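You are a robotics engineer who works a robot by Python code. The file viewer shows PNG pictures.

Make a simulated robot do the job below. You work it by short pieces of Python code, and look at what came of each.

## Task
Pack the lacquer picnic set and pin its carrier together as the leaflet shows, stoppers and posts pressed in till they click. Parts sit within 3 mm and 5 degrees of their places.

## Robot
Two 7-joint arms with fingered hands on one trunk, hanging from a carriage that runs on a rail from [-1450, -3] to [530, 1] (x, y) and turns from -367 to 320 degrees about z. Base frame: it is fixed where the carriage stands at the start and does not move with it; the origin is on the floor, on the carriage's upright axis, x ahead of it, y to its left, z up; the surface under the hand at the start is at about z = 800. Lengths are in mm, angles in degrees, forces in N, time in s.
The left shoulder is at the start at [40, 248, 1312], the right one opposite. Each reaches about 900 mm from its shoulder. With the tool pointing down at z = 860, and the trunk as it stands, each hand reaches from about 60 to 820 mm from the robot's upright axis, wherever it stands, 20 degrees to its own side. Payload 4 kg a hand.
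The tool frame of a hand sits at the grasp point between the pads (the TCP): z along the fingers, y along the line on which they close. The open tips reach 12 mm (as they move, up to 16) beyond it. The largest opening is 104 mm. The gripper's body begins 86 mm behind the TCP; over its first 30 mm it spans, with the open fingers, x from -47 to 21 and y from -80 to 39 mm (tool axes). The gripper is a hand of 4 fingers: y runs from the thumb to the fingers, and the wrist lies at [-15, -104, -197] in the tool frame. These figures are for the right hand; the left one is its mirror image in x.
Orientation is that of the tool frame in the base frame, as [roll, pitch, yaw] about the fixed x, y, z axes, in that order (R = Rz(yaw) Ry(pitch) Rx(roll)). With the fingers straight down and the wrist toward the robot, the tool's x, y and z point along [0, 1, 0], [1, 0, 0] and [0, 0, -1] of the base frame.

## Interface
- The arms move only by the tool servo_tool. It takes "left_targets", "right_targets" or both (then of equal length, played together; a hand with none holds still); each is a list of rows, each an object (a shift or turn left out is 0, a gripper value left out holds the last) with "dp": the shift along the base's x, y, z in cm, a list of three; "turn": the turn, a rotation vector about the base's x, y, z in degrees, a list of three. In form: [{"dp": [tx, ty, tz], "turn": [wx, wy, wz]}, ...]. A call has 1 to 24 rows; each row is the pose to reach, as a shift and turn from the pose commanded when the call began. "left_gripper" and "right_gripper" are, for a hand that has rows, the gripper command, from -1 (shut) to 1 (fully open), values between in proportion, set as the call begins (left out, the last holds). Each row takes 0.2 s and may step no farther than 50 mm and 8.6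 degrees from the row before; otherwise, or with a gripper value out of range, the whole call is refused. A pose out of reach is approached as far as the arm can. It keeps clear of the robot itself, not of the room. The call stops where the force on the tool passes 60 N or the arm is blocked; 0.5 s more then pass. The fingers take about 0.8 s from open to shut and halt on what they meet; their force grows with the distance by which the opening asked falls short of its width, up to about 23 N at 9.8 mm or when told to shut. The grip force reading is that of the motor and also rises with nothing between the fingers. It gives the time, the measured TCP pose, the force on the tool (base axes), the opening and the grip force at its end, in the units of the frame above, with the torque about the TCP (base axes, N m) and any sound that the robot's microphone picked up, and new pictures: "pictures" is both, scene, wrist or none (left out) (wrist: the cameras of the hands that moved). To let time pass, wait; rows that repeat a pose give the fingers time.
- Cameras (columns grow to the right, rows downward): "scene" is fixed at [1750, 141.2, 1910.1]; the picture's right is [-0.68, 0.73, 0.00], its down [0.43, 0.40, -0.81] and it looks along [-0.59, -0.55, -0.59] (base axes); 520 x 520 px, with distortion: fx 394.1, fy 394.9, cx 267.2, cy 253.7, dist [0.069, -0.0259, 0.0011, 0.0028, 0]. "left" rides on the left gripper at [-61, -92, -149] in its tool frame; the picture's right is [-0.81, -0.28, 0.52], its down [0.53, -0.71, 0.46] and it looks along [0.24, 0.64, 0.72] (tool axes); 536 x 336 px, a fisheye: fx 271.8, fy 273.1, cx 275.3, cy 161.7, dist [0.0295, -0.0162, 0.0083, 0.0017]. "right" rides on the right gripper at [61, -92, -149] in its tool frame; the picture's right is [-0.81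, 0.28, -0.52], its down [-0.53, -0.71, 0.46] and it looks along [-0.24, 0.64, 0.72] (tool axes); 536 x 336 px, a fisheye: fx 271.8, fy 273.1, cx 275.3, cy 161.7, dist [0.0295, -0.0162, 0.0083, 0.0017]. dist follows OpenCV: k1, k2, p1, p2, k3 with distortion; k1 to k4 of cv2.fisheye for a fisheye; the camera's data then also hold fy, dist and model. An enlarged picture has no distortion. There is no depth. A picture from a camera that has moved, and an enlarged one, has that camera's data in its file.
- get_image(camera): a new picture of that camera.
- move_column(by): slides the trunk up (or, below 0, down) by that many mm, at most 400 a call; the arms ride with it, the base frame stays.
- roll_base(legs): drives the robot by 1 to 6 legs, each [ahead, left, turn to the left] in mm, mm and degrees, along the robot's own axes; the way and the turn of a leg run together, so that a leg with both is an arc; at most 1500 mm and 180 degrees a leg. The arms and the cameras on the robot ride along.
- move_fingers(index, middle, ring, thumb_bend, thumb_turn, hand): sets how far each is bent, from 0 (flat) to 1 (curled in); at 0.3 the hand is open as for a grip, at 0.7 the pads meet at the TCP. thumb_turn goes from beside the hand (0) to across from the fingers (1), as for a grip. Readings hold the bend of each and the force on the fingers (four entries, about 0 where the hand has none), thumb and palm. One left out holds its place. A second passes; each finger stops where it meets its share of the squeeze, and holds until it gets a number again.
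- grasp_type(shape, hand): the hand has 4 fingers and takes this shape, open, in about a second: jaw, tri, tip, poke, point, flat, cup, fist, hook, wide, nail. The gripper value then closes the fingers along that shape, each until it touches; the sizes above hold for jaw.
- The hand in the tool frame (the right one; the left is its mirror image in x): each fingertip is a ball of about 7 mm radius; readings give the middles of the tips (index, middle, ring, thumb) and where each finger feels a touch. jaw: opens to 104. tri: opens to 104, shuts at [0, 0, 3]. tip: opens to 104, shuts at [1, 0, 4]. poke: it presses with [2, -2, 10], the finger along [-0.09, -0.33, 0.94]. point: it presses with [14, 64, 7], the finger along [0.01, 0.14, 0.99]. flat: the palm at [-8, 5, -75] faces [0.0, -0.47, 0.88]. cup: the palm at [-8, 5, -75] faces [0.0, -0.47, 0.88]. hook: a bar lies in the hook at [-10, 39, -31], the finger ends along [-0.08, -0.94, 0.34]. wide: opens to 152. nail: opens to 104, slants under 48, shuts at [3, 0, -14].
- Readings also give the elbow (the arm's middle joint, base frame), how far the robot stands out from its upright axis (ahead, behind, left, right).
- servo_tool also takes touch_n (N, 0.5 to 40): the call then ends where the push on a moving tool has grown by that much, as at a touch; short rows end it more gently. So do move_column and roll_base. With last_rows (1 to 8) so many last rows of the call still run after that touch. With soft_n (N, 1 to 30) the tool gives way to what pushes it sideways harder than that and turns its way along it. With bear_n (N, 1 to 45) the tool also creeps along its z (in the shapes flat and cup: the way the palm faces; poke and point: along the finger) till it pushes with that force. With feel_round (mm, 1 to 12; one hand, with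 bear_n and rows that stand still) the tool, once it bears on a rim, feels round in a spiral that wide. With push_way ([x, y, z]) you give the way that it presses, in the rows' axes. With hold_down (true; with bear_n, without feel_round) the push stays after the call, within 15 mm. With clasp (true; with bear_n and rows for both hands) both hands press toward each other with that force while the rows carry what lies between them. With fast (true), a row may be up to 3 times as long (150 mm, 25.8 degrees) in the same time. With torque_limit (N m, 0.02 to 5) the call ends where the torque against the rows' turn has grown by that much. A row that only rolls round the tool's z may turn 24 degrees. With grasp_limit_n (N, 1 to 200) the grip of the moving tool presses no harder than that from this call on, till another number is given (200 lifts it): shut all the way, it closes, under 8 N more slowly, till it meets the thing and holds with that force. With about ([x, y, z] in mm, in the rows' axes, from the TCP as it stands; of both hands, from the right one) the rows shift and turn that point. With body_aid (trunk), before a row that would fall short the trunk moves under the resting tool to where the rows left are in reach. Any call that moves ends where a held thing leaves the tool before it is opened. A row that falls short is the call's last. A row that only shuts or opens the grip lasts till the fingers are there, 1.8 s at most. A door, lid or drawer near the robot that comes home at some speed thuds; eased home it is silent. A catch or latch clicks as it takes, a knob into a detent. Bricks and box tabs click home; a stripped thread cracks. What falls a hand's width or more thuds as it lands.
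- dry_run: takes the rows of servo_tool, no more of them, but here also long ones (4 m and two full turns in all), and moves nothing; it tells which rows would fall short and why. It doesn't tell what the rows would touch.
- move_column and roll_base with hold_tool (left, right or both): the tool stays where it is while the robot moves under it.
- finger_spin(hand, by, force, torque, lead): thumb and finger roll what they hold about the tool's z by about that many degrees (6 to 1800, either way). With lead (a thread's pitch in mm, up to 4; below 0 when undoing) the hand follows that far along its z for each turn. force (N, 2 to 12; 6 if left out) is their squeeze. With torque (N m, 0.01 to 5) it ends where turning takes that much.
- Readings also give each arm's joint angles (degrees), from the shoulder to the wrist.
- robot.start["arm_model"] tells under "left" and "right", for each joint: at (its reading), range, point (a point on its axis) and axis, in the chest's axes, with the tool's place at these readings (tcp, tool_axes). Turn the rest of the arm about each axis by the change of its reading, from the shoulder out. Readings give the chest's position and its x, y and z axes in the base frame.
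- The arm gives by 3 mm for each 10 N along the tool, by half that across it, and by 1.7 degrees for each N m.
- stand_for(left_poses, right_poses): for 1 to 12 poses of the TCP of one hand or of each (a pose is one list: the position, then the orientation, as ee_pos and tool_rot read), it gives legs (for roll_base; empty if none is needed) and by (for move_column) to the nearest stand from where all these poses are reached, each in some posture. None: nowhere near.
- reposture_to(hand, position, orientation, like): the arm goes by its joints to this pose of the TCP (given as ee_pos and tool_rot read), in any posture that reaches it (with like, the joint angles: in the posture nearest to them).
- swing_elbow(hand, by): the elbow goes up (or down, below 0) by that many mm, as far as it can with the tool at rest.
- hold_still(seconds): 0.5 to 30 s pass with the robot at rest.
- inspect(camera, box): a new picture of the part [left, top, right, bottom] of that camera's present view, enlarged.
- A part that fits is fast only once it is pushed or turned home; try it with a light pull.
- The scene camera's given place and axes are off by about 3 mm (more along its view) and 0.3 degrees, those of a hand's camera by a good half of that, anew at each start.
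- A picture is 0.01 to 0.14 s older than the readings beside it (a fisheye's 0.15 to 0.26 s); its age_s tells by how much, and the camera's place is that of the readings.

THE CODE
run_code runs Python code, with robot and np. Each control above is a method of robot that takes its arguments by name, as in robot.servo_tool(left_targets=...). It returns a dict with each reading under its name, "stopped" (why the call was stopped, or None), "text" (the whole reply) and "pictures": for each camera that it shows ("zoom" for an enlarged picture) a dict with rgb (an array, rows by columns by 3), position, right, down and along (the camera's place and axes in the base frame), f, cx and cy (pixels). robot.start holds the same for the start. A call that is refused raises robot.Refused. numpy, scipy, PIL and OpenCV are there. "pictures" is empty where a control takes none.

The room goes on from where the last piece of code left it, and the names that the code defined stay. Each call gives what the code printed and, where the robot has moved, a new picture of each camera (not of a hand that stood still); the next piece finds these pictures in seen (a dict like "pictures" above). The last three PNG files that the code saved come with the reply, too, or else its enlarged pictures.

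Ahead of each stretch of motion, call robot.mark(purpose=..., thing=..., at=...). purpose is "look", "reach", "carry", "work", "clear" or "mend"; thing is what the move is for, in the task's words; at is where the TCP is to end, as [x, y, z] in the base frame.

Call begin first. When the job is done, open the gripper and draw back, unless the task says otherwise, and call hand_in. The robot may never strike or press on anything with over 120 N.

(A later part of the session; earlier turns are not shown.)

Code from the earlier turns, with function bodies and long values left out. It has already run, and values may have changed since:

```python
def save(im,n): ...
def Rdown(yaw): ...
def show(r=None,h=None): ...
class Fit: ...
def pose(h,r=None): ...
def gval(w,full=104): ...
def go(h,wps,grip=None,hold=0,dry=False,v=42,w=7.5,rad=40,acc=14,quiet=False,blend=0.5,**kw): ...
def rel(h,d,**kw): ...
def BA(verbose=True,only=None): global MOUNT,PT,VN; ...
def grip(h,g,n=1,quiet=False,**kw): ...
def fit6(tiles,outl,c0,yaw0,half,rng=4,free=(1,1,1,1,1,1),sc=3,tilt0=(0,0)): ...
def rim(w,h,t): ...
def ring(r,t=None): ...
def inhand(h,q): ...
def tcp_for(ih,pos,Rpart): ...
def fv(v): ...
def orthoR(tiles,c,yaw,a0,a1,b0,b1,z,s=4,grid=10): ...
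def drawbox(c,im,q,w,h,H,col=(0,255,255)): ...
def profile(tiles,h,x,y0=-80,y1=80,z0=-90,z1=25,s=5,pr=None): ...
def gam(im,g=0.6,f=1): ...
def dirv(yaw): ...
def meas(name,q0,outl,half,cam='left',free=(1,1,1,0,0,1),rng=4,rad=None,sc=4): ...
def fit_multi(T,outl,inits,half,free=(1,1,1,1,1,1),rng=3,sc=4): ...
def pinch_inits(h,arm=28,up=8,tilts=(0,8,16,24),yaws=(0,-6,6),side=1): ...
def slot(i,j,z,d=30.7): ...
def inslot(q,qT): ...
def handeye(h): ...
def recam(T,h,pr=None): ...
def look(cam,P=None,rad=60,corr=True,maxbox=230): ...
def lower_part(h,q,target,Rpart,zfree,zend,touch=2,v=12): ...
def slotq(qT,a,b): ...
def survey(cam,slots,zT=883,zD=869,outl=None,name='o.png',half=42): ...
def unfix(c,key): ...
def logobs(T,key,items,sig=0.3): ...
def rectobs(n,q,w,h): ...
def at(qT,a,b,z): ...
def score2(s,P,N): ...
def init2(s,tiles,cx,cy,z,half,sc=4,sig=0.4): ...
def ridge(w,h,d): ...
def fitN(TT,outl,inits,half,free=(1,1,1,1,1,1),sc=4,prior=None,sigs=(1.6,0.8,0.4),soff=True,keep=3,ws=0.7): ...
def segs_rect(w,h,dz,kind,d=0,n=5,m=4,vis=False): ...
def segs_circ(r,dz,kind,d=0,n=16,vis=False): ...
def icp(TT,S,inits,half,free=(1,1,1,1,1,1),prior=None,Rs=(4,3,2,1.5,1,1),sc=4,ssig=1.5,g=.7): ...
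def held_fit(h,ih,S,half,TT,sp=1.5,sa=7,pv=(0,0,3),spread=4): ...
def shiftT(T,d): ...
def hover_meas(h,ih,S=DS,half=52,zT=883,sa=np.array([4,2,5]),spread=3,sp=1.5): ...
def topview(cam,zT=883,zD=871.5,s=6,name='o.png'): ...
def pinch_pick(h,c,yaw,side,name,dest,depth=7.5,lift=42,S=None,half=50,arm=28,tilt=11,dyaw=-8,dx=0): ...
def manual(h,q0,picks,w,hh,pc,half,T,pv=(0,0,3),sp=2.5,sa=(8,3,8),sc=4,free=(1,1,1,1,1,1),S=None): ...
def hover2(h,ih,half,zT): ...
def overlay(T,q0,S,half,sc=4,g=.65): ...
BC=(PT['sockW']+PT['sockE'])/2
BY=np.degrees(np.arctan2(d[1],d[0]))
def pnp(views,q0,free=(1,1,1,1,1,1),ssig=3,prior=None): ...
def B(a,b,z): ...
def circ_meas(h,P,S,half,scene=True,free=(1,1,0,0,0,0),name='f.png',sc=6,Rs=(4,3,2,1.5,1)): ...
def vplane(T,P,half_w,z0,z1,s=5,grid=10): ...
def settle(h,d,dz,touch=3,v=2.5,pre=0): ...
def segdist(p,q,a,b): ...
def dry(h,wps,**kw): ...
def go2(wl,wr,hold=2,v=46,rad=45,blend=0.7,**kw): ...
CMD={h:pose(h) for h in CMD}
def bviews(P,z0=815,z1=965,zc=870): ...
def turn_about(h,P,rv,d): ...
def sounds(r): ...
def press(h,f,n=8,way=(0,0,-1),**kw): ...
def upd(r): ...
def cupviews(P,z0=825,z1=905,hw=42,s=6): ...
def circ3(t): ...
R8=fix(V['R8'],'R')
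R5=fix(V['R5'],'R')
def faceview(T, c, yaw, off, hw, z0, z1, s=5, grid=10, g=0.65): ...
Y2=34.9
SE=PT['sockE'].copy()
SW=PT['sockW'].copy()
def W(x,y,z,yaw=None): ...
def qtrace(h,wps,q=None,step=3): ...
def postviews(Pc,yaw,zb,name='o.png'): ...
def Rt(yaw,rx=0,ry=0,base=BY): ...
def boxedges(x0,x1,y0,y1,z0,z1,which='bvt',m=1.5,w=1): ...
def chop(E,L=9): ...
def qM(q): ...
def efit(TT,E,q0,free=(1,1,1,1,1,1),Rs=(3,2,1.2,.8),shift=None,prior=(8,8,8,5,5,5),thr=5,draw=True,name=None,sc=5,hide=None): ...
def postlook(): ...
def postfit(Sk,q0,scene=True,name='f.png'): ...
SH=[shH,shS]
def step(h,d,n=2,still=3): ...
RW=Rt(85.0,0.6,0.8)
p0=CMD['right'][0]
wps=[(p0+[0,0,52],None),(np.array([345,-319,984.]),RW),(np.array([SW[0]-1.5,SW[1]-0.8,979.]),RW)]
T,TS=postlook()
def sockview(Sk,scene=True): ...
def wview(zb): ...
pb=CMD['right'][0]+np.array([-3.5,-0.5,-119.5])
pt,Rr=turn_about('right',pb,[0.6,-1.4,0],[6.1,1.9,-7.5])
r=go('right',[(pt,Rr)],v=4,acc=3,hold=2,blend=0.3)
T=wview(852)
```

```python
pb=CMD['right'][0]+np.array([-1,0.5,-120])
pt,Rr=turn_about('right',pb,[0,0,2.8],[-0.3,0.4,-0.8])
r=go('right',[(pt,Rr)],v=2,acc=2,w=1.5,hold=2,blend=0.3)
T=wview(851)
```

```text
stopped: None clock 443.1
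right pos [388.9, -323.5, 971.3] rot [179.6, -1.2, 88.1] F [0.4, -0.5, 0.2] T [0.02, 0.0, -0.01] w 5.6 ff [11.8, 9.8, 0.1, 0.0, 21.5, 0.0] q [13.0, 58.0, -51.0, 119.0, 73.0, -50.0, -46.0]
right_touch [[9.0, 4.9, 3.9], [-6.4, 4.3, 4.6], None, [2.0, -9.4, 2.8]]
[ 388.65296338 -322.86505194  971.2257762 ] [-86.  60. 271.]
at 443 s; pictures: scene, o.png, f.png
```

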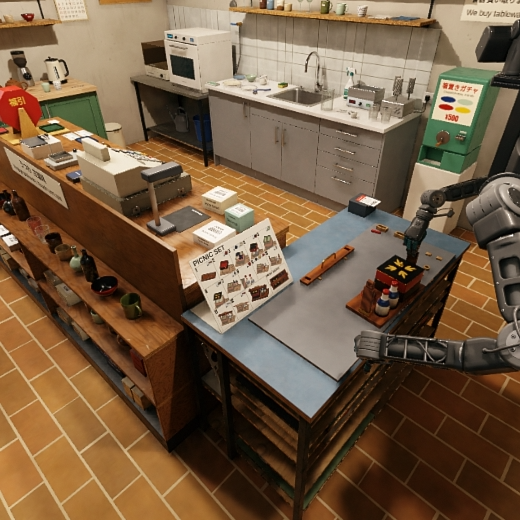

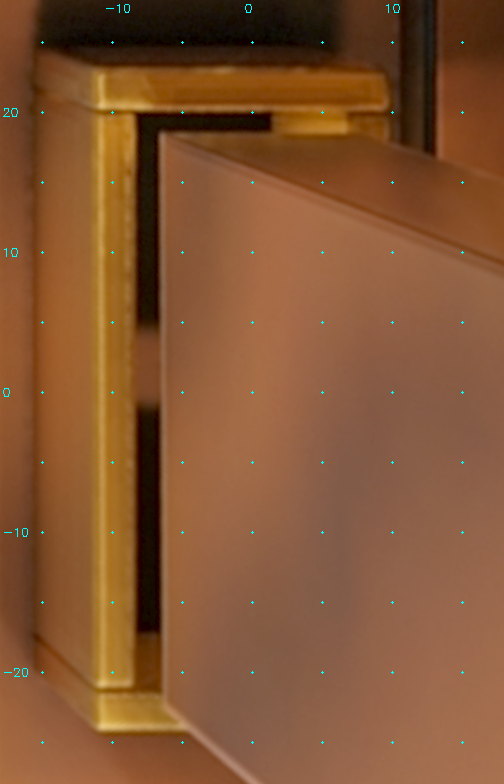

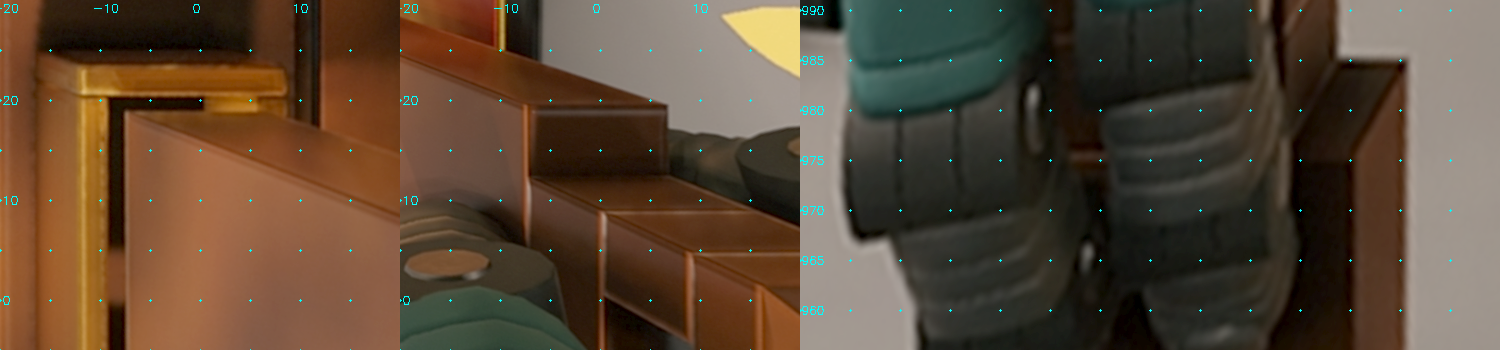

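```python
robot.mark(purpose='work',thing='post 2',at=[388,-323,952])
r=rel('right',[-0.1,0.3,-9],v=2,acc=2,touch_n=2.5)
if not r['stopped']: r=rel('right',[0,0,-14],v=2,acc=2,touch_n=8)
T=wview(833)
```

```text
stopped: None clock 444.5
right pos [387.5, -322.5, 959.8] rot [179.6, -1.2, 88.1] F [0.3, -0.3, -0.9] T [0.01, -0.05, 0.04] w 5.6 ff [11.9, 9.7, 0.0, 0.0, 21.4, 0.0] q [13.0, 58.0, -52.0, 118.0, 73.0, -50.0, -47.0]
right_touch [[8.9, 4.7, 4.5], [-6.8, 4.4, 3.3], None, [1.8, -9.0, 2.5]]
HEARD snap
!! short by [ 1.1 -0.8  4.9] 0.1
stopped: stopped in row 8 (right hand): the force on the tool changed by as much as was asked; the commanded pose now lies on the row's line, as far along as the tool got clock 446.8
right pos [389.1, -323.3, 951.9] rot [179.6, -1.2, 88.1] F [-0.5, 0.6, 0.9] T [0.03, 0.02, 0.02] w 6.1 ff [11.5, 10.1, 0.0, 0.0, 22.0, 0.0] q [12.0, 57.0, -52.0, 116.0, 72.0, -49.0, -48.0]
right_touch [[8.1, 5.4, 4.0], [-6.8, 3.4, 2.7], None, [2.1, -9.4, 3.0]]
[ 389.1 -323.3  951.9] [-86.  59. 252.]
at 447 s; pictures: scene, right, o.png, f.png
```

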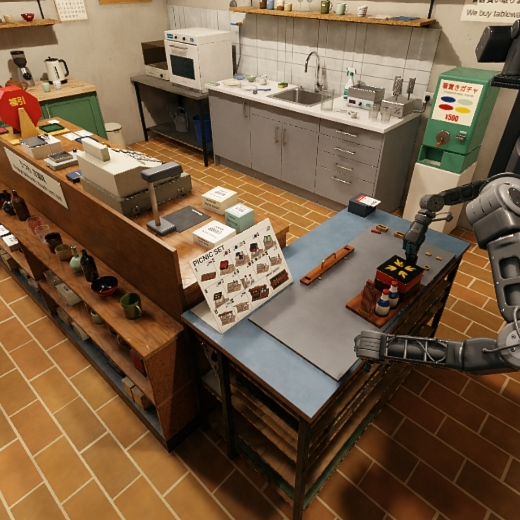

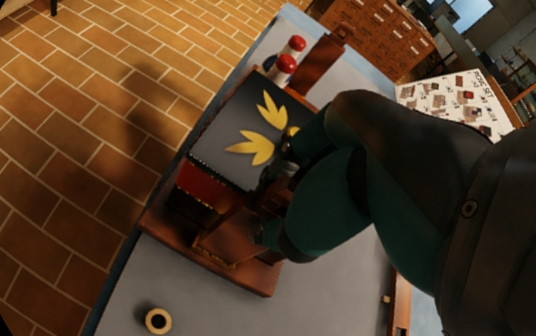

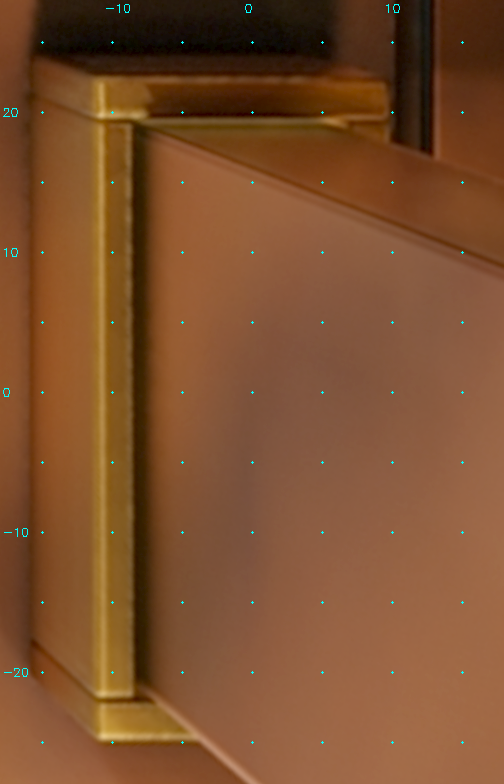

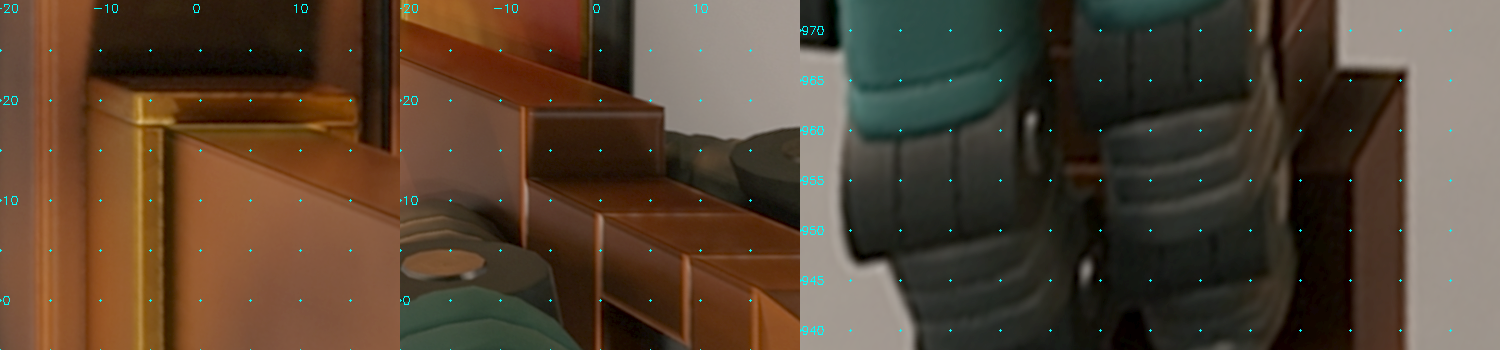

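```python
r=step('right',[0,0,1.2],n=1)
for i in range(3):
    f=r['right_mean force'][2]
    if f<-1.7 or 'heard' in r: break
    r=step('right',[0,0,float(np.clip((f+2.2)/3.0,0.4,1.0))],n=1)
cb=np.array([510,-630.])
TB=look('scene',[400,-630,835],60,maxbox=80)+look('scene',[510,-630,845],60,maxbox=80)+look('scene',[620,-630,835],60,maxbox=80)
save(np.vstack([gam(orthoR(t,cb,0,-185,185,-40,40,833,4)) for t in (R5,R8,TB)]),'o.png')
save(faceview(TB,cb,90,0,100,800,890,6),'v.png')
```

```text
[388.9, -323.0, 952.3] [1.14, 0.89, 0.44] None
[389.1, -321.6, 952.0] [2.3, 0.51, -4.21] None
at 449 s; pictures: scene, o.png, v.png
```

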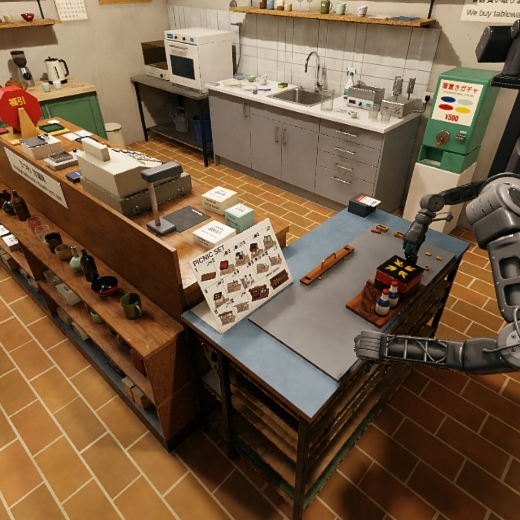

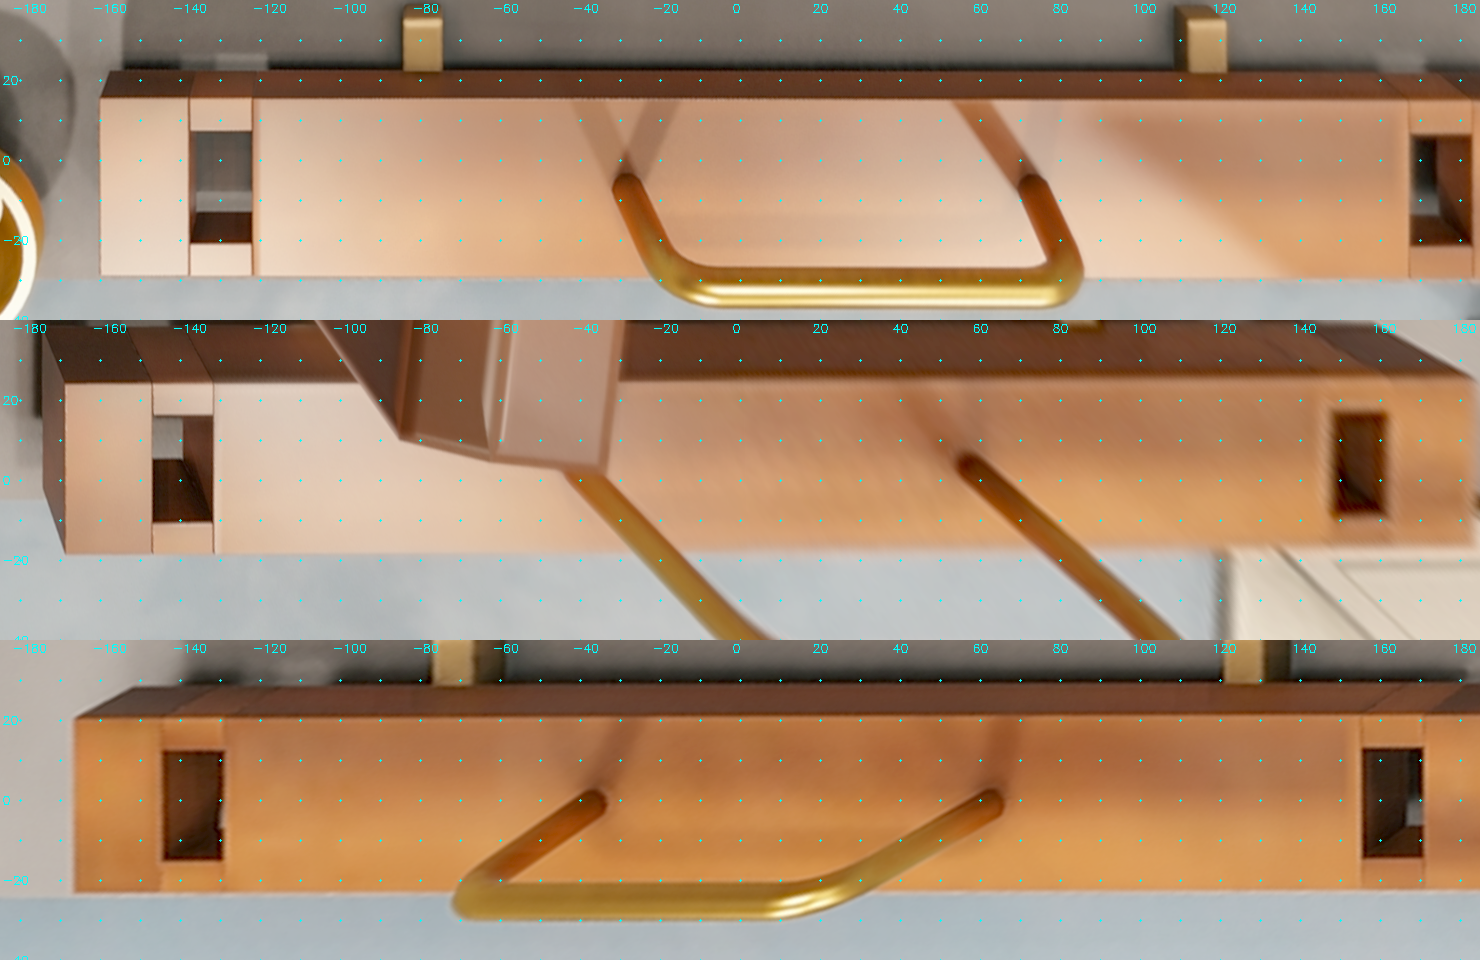

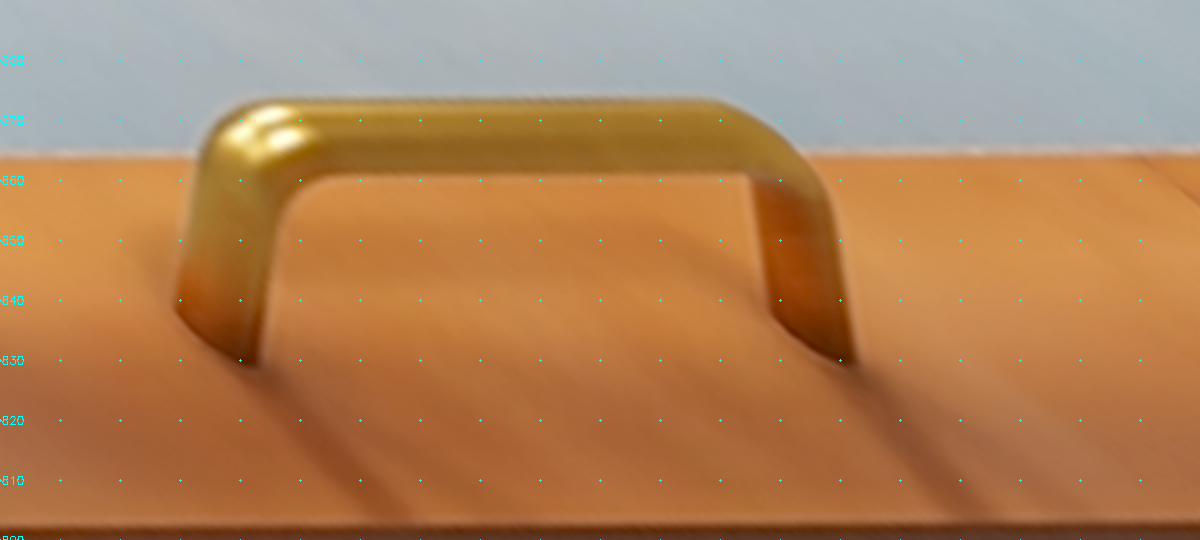

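```python
robot.mark(purpose='clear',thing='post 2',at=[389,-323,1025])
r=grip('right',gval(38),quiet=True);print(r['right_gripper_width'],r['right_finger forces'],r['right_force'])
CMD['right']=pose('right');p0=CMD['right'][0]
robot.mark(purpose='reach',thing='beam',at=[527,-631,830])
CB=np.array([522.3,-631.4,832.])
c=[(p0+[0,0,80],Rdown(87)),W(470,-500,1020,40),W(527,-631,935,2),W(527,-631,900,0)]
if dry('right',c):
    r=go('right',c,hold=1,v=42,rad=35)
    r=upd(robot.grasp_type(shape='jaw',hand='right'));show(r,'right');print(r['right_fingertips'],r['right_elbow'])
print(CMD['right'][0])
def beamlook(c,yaw):
    a=np.r_[dirv(yaw)[:2],0]
    T=look('right',c+150*a,42,maxbox=110)+look('right',c-150*a,42,maxbox=110)+look('right',c+60*a,40,maxbox=130)
    TS=look('scene',c+150*a,42,maxbox=70)+look('scene',c-150*a,42,maxbox=70)
    return T,TS
T,TS=beamlook(CB,0)
save(np.vstack([np.hstack([gam(orthoR(t,CB,0,s*150-35,s*150+35,-30,30,832,7,5)) for s in (-1,1)]) for t in (T,TS)]),'o.png')
TW=look('scene',np.r_[SW[:2],965],40,maxbox=70);TE=look('scene',np.r_[SE[:2],965],40,maxbox=70)
save(np.hstack([faceview(TW,SW,BY,7,32,940,1005,8,5),faceview(TE,SE,BY,7,32,940,1005,8,5)]),'v.png')
```

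```text
39.0 [0.0, 0.0, 0.0, 0.0, 0.1, 0.1] [0.6, 0.3, -0.7]
stopped: None clock 454.5
right pos [524.6, -632.7, 901.0] rot [180.0, 0.2, -0.1] F [0.4, -0.2, -0.3] T [0.0, -0.01, 0.01] w 39.1 ff [0.0, 0.1, 0.1, 0.0, 0.0, 0.0] q [34.0, -0.0, -44.0, 54.0, -4.0, -53.0, 48.0]
stopped: None clock 455.4
right pos [524.9, -632.1, 900.1] rot [180.0, 0.2, 0.0] F [-0.2, -0.7, 0.0] T [0.01, 0.01, 0.01] w 96.6 ff [0.0, 0.1, 0.0, 0.0, 0.1, 0.1] q [34.0, -0.0, -44.0, 54.0, -4.0, -53.0, 48.0]
[[6.0, 58.3, 2.9], [-10.8, 57.0, 4.0], [-27.0, 49.6, 2.4], [0.3, -57.4, 1.6]] [310.3, -246.8, 1180.0]
[ 525.8  -631.85  900.5 ]
at 460 s; pictures: scene, right, o.png, v.png
```

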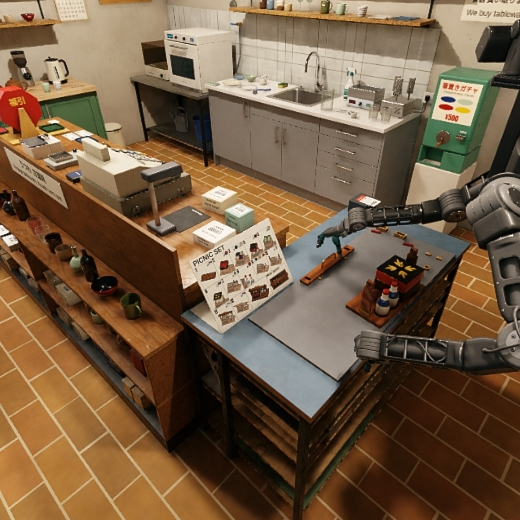

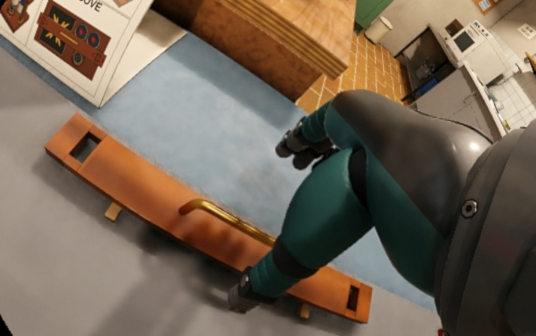

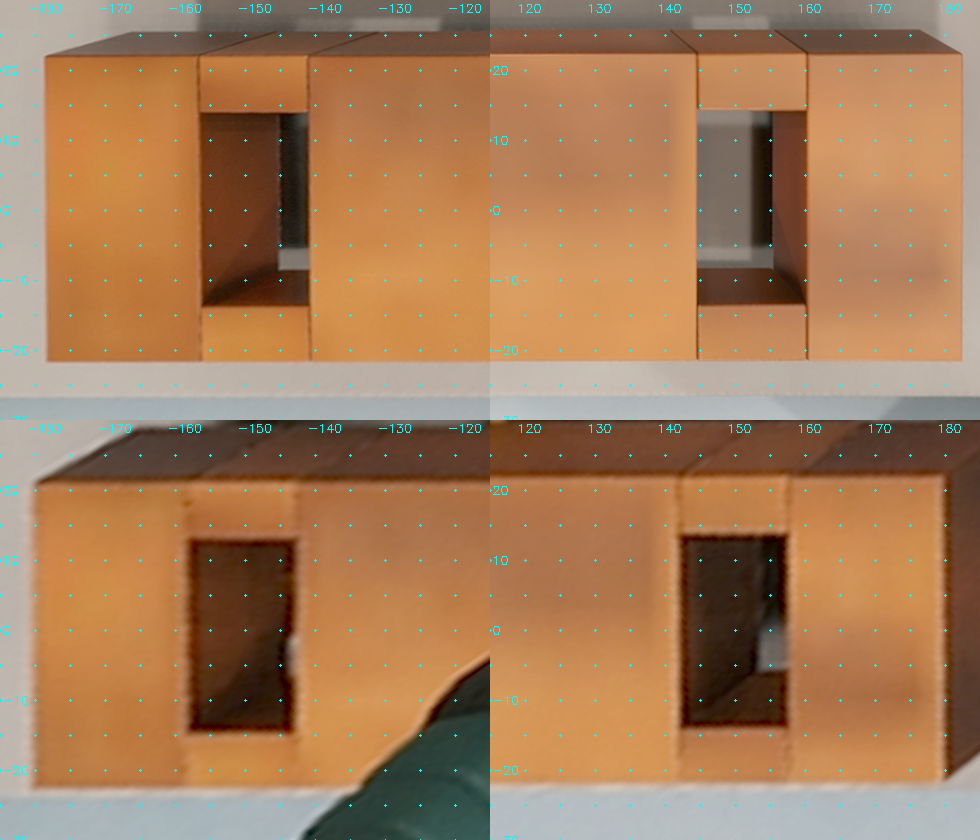

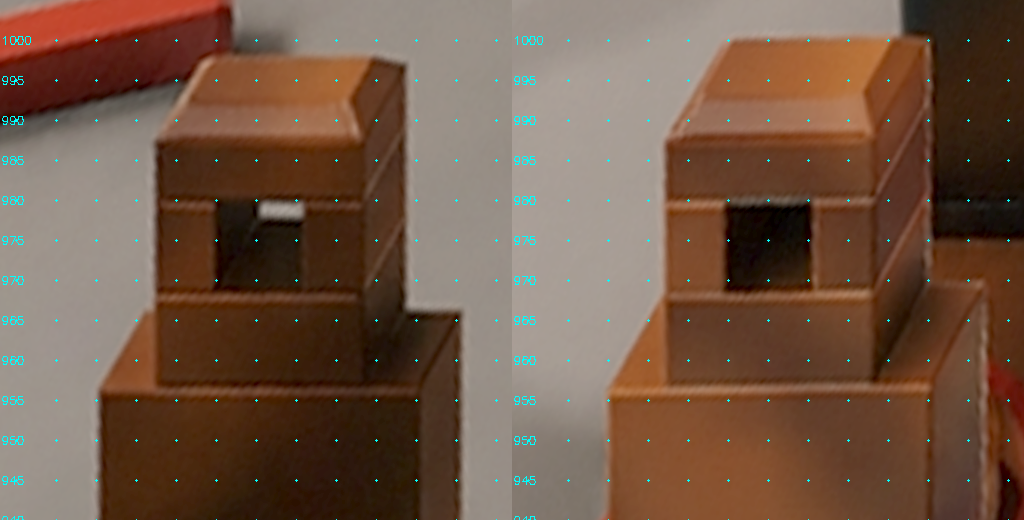

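```python
r=go('right',[W(528.5,-631.2,829,0.1)],v=18,acc=8,hold=2,grip=gval(62));print(CMD['right'][0],r['right_fingertips'])
T,TS=beamlook(CB,0)
save(np.vstack([np.hstack([gam(orthoR(t,CB,0,s*150-35,s*150+35,-30,30,832,7,5)) for s in (-1,1)]) for t in (T,)]),'o.png')
TS=look('scene',[525,-631,840],50,maxbox=80);save(vplane(TS,np.array([528.5,-631.2,830]),55,795,890,7),'v.png')
```

```text
stopped: None clock 463.8
right pos [529.8, -632.1, 830.1] rot [179.9, 0.2, 0.0] F [-0.2, 0.1, 0.2] T [-0.02, -0.02, 0.0] w 61.0 ff [0.2, 0.0, 0.1, 0.0, 0.1, 0.0] q [42.0, -7.0, -59.0, 27.0, 0.0, -37.0, 61.0]
[ 529.15 -631.65  829.55] [[5.8, 36.8, 3.5], [-11.6, 38.0, 3.9], [-28.1, 39.5, -0.5], [-0.3, -39.6, 3.9]]
at 464 s; pictures: scene, right, o.png, v.png
```

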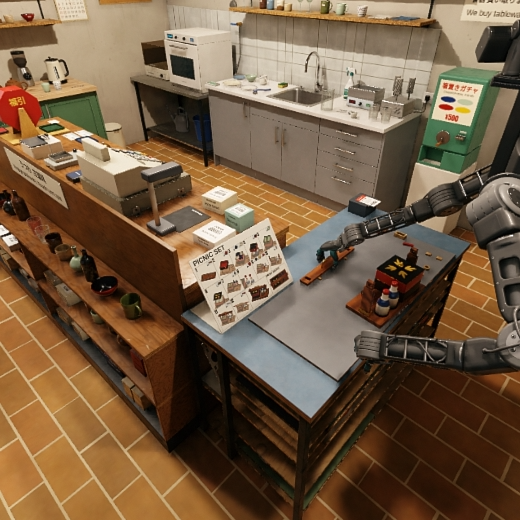

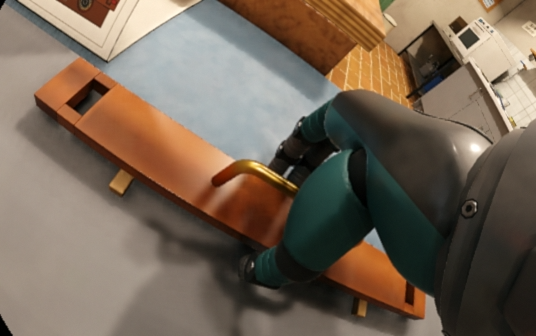

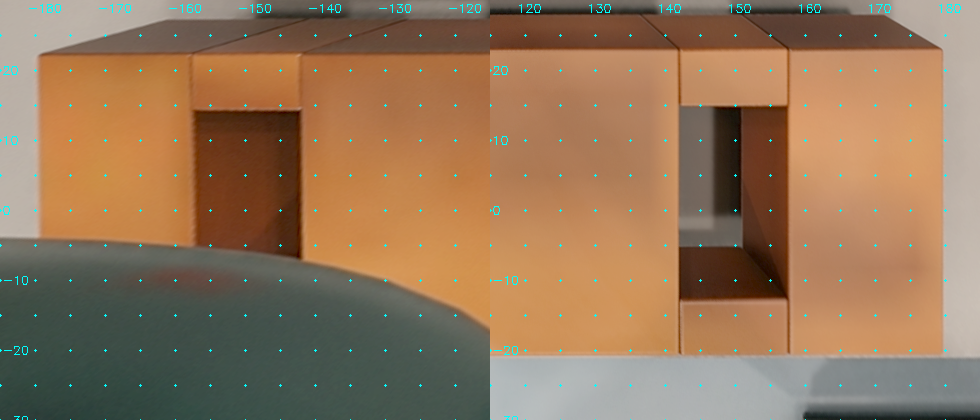

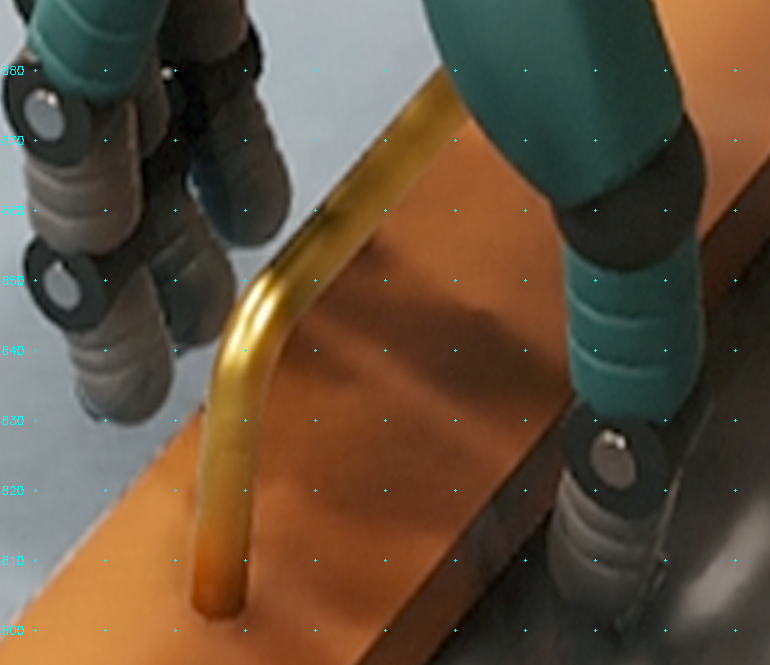

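```python
r=grip('right',-1,grasp_limit_n=18,quiet=True)
r=grip('right',-1,n=3)
T,TS=beamlook(CB,0)
save(np.vstack([np.hstack([gam(orthoR(t,CB,0,s*150-35,s*150+35,-30,30,832,7,5)) for s in (-1,1)]) for t in (T,TS)]),'o.png')
```

```text
stopped: None clock 466.2
right pos [529.7, -631.9, 829.9] rot [180.0, 0.2, 0.0] F [-0.7, 0.2, 0.5] T [0.02, -0.04, 0.0] w 37.3 ff [9.1, 4.8, 2.5, 0.0, 16.7, 0.0] q [42.0, -7.0, -59.0, 27.0, 0.0, -37.0, 60.0]
right_touch [[6.3, 20.5, 3.3], [-10.7, 20.1, 4.1], [-27.0, 19.9, -0.5], [0.1, -23.2, 2.9]]
 tips [[5.9, 25.2, 3.8], [-11.7, 25.0, 4.2], [-27.1, 24.9, -0.8], [0.7, -28.5, 3.0]] gf 18.3
at 466 s; pictures: scene, right, o.png
```

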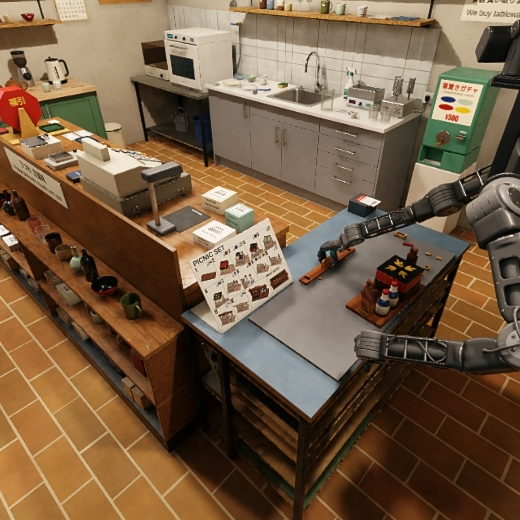

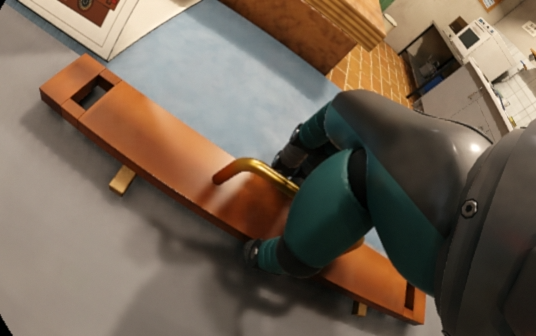

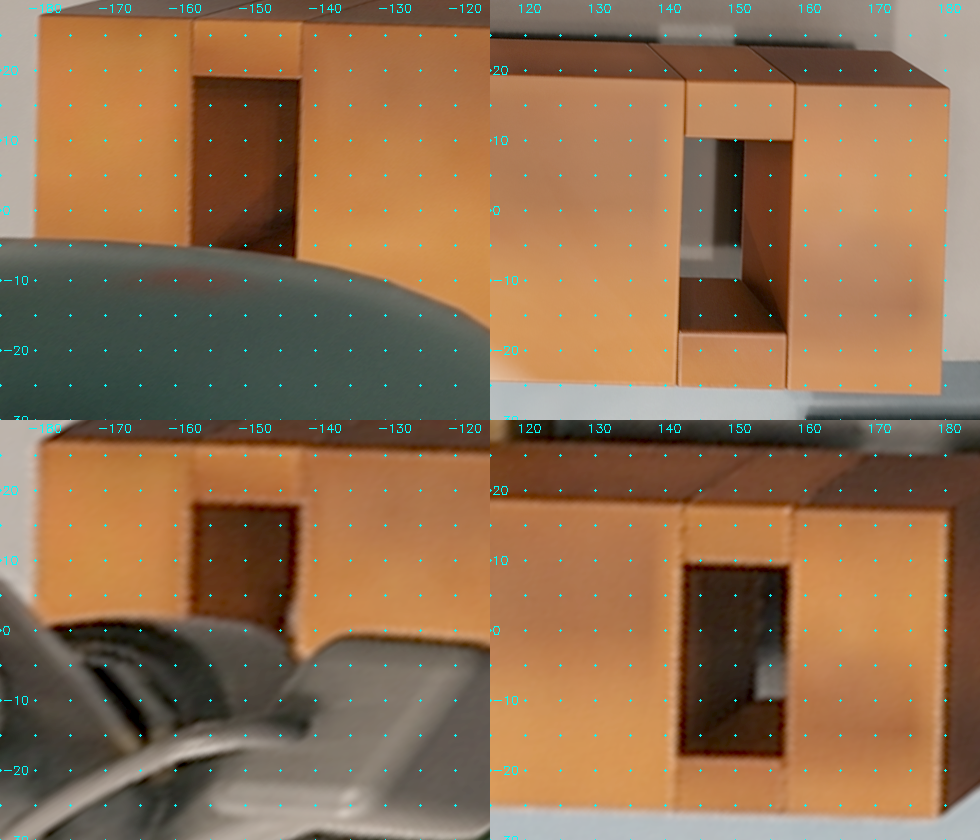

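```python
robot.mark(purpose='carry',thing='beam',at=[544,-333,966])
p0=CMD['right'][0]
wps=[(p0+[0,0,70],None),W(536,-520,1020,-1),W(543.7,-380,1022,-2.0),W(543.7,-333.4,1013,-2.0)]
if dry('right',wps): r=go('right',wps,hold=3,v=34,acc=8,rad=40)
print(CMD['right'][0],r['right_mean force'])
def beamviews(zt):
    c=np.r_[BC[:2],zt-10]
    T,TS=beamlook(c,BY)
    save(np.vstack([np.hstack([gam(orthoR(t,c,BY,s*150-35,s*150+35,-30,45,zt,7,5)) for s in (-1,1)]) for t in (T,TS)]),'o.png');return T,TS
T,TS=beamviews(1015.5)
```

```text
stopped: None clock 470.1
right pos [540.2, -332.7, 1013.0] rot [179.7, -0.1, -1.6] F [0.7, -0.3, -1.4] T [-0.01, 0.01, -0.02] w 36.3 ff [9.7, 4.8, 2.3, 0.0, 16.7, 0.0] q [20.0, 23.0, -73.0, 122.0, -11.0, -98.0, 76.0]
right_touch [[5.9, 21.2, 3.9], [-10.7, 20.8, 4.4], [-28.4, 20.5, 0.5], [-1.0, -22.5, 3.0]]
[ 540.2 -332.7 1013. ] [-0.25, 0.09, -1.58]
at 470 s; pictures: scene, right, o.png
```

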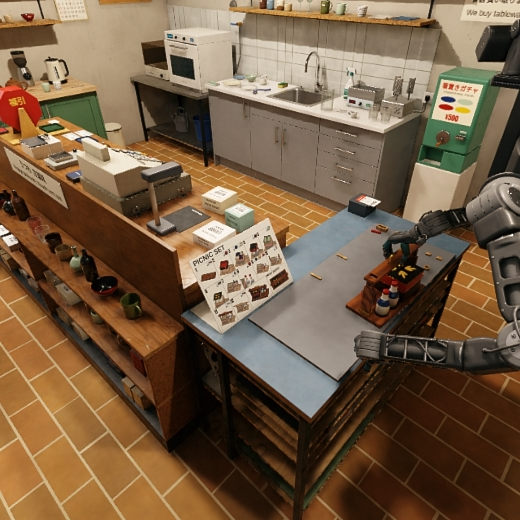

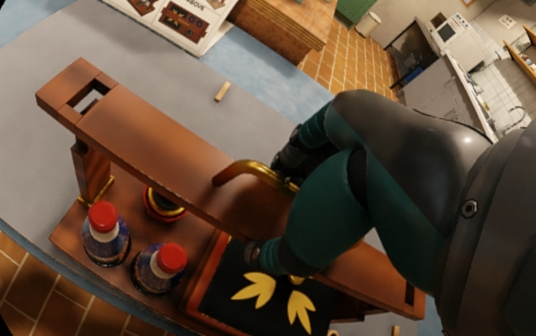

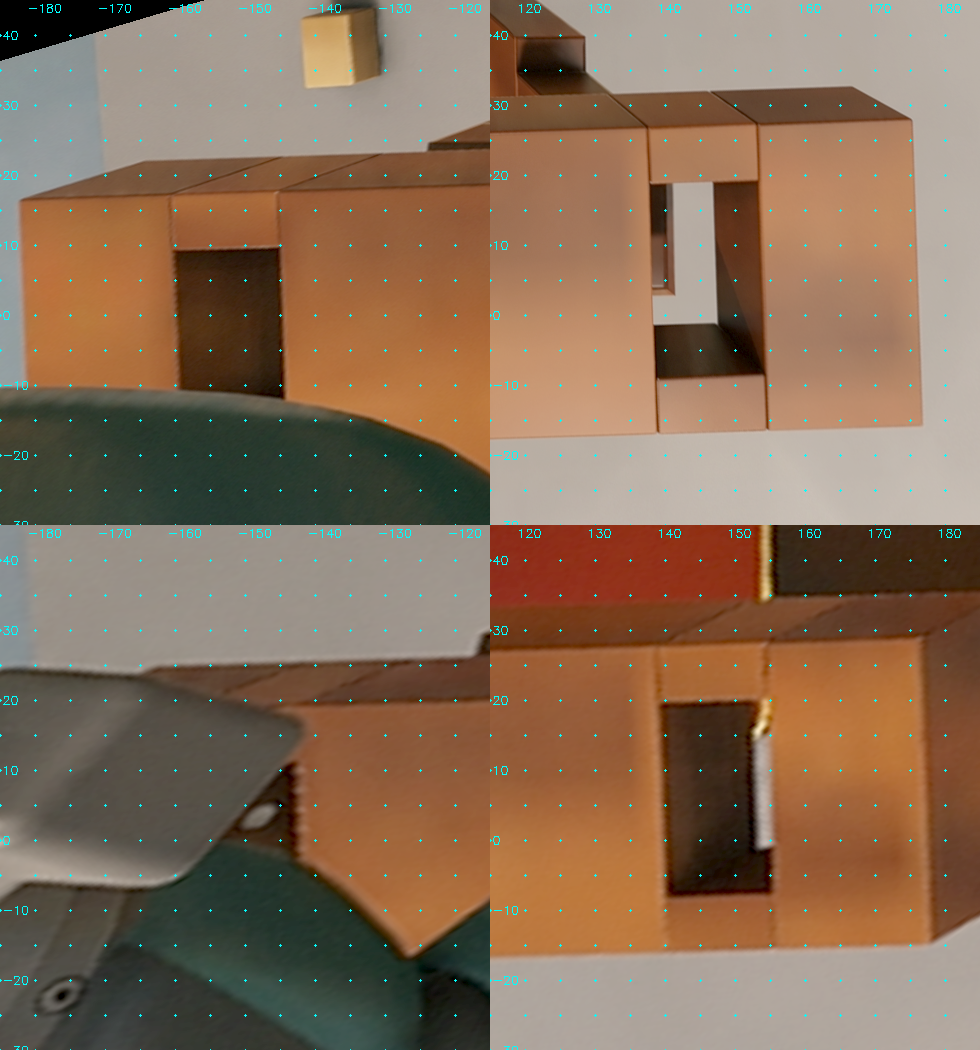

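```python
BEAM=[]
for s in (-1,1):
    BEAM+=[{**e,'N':[]} for e in chop(boxedges(s*150-7.8,s*150+7.8,-13.8,13.8,-12,0,'t'),6)]
    x0,x1=sorted((s*110,s*180))
    for e in chop(boxedges(x0,x1,-22,22,-12,0,'tb'),8):
        mid=(e['A']+e['B'])/2
        if abs(abs(mid[0])-110)<.1: continue
        BEAM.append(e)
PTOP=chop(boxedges(-6.9,6.9,-19.85,19.85,20,124.3,'vt'),9)+chop(boxedges(-6.9,6.9,-12.8,12.8,124.3,155.3,'v'))
def beamfit(T,TS,q0,name='f.png'):
    q,sd,n,N=efit([T,TS],BEAM,q0,shift=[np.zeros(3),np.array([.6,0,0])],Rs=(2.5,1.8,1.2,.8),name=name,sc=4)
    a=np.r_[dirv(BY)[:2],0];b=np.array([-a[1],a[0],0]);M=qM(q)
    for s in (-1,1): d=q[:3]+M@[s*150,0,0]-np.r_[BC[:2],0];print('end',s,round(d@a-s*150,2),round(d@b,2),round(d[2],2))
    print(np.round(q,2),sd,n,N);return q
q=beamfit(T,TS,np.r_[533.9,-331,1014.7,0,0,BY+1.8])
TP=look('right',np.r_[SE[:2],950],45,maxbox=110)+look('right',np.r_[SW[:2],950],45,maxbox=110)
save(np.hstack([gam(orthoR(TP,S_,BY,-25,25,-10,35,956.6,10,5)) for S_ in (SW,SE)]),'v.png')
```

```text
end -1 -3.59 -5.16 1014.39
end 1 -3.76 4.95 1015.19
[ 533.27 -331.89 1014.79    0.14   -0.15   -1.73] [0.08 0.06 0.07 0.23 0.02 0.02] 119 137
at 470 s; pictures: f.png, v.png
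```

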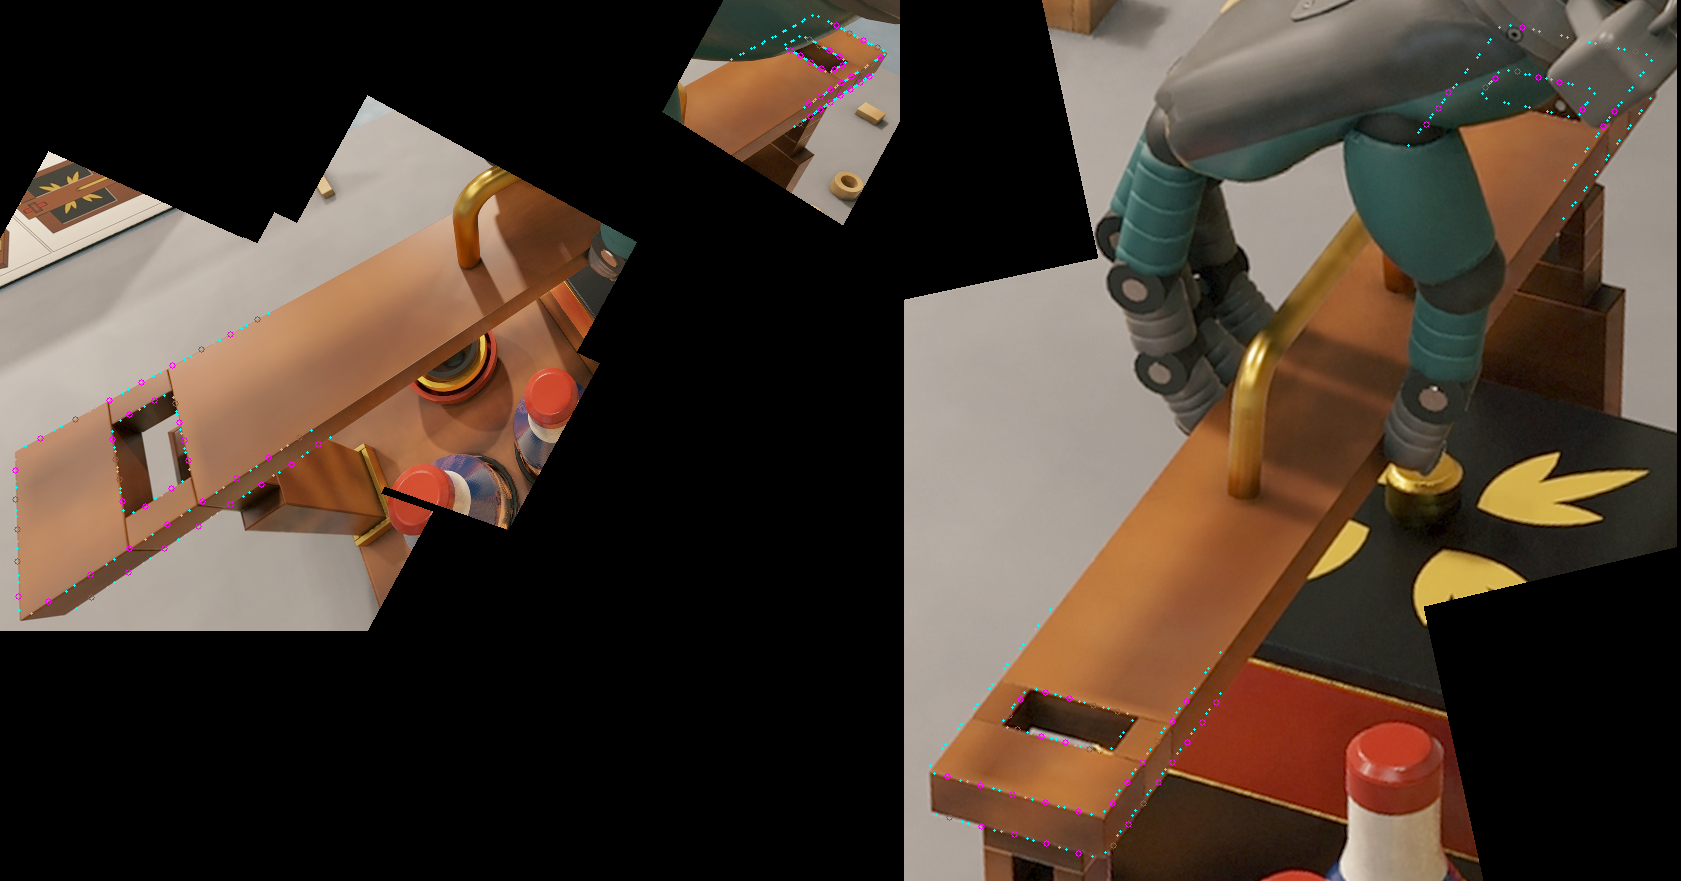

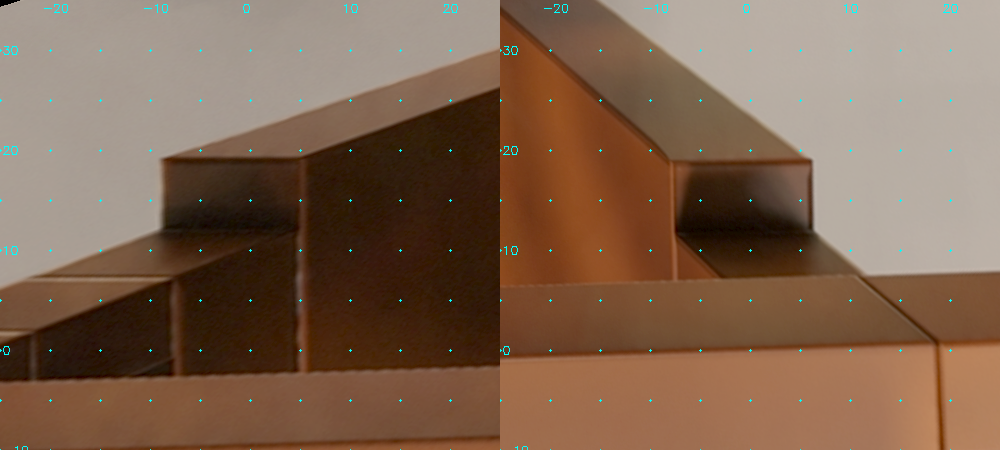

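```python
def beamrel(zt,q0=None):
    T,TS=beamviews(zt)
    TP=look('right',np.r_[SE[:2],950],45,maxbox=110)+look('right',np.r_[SW[:2],950],45,maxbox=110)
    q=beamfit(T,TS,np.r_[BC[:2]+[-1,-.5],zt,0,0,BY] if q0 is None else q0,name=None)
    save(np.hstack([gam(orthoR(TP,S_,BY,-25,25,-10,35,956.6,10,5)) for S_ in (SW,SE)]),'v.png');return q
pt,Rr=turn_about('right',q[:3],[0,0.1,-1.85],[1.6,-0.3,-7])
r=go('right',[(pt,Rr)],v=3.5,acc=3,w=1.0,hold=2,blend=1.0)
q=beamrel(1007.5)
```

```text
stopped: None clock 471.2
right pos [543.9, -333.3, 1006.0] rot [179.8, -0.2, -3.7] F [-0.3, 0.6, -2.1] T [-0.01, -0.02, -0.02] w 36.4 ff [9.9, 4.8, 2.4, 0.0, 17.1, 0.0] q [19.0, 22.0, -73.0, 120.0, -12.0, -98.0, 78.0]
right_touch [[6.1, 21.2, 3.9], [-10.8, 20.5, 4.1], [-27.6, 19.9, -0.6], [-0.2, -23.4, 2.9]]
end -1 0.2 2.34 1007.94
end 1 0.16 -2.65 1007.95
[ 537.11 -332.19 1007.94    0.46   -0.     -4.61] [0.08 0.06 0.06 0.23 0.03 0.02] 117 128
at 471 s; pictures: scene, right, o.png, v.png
```

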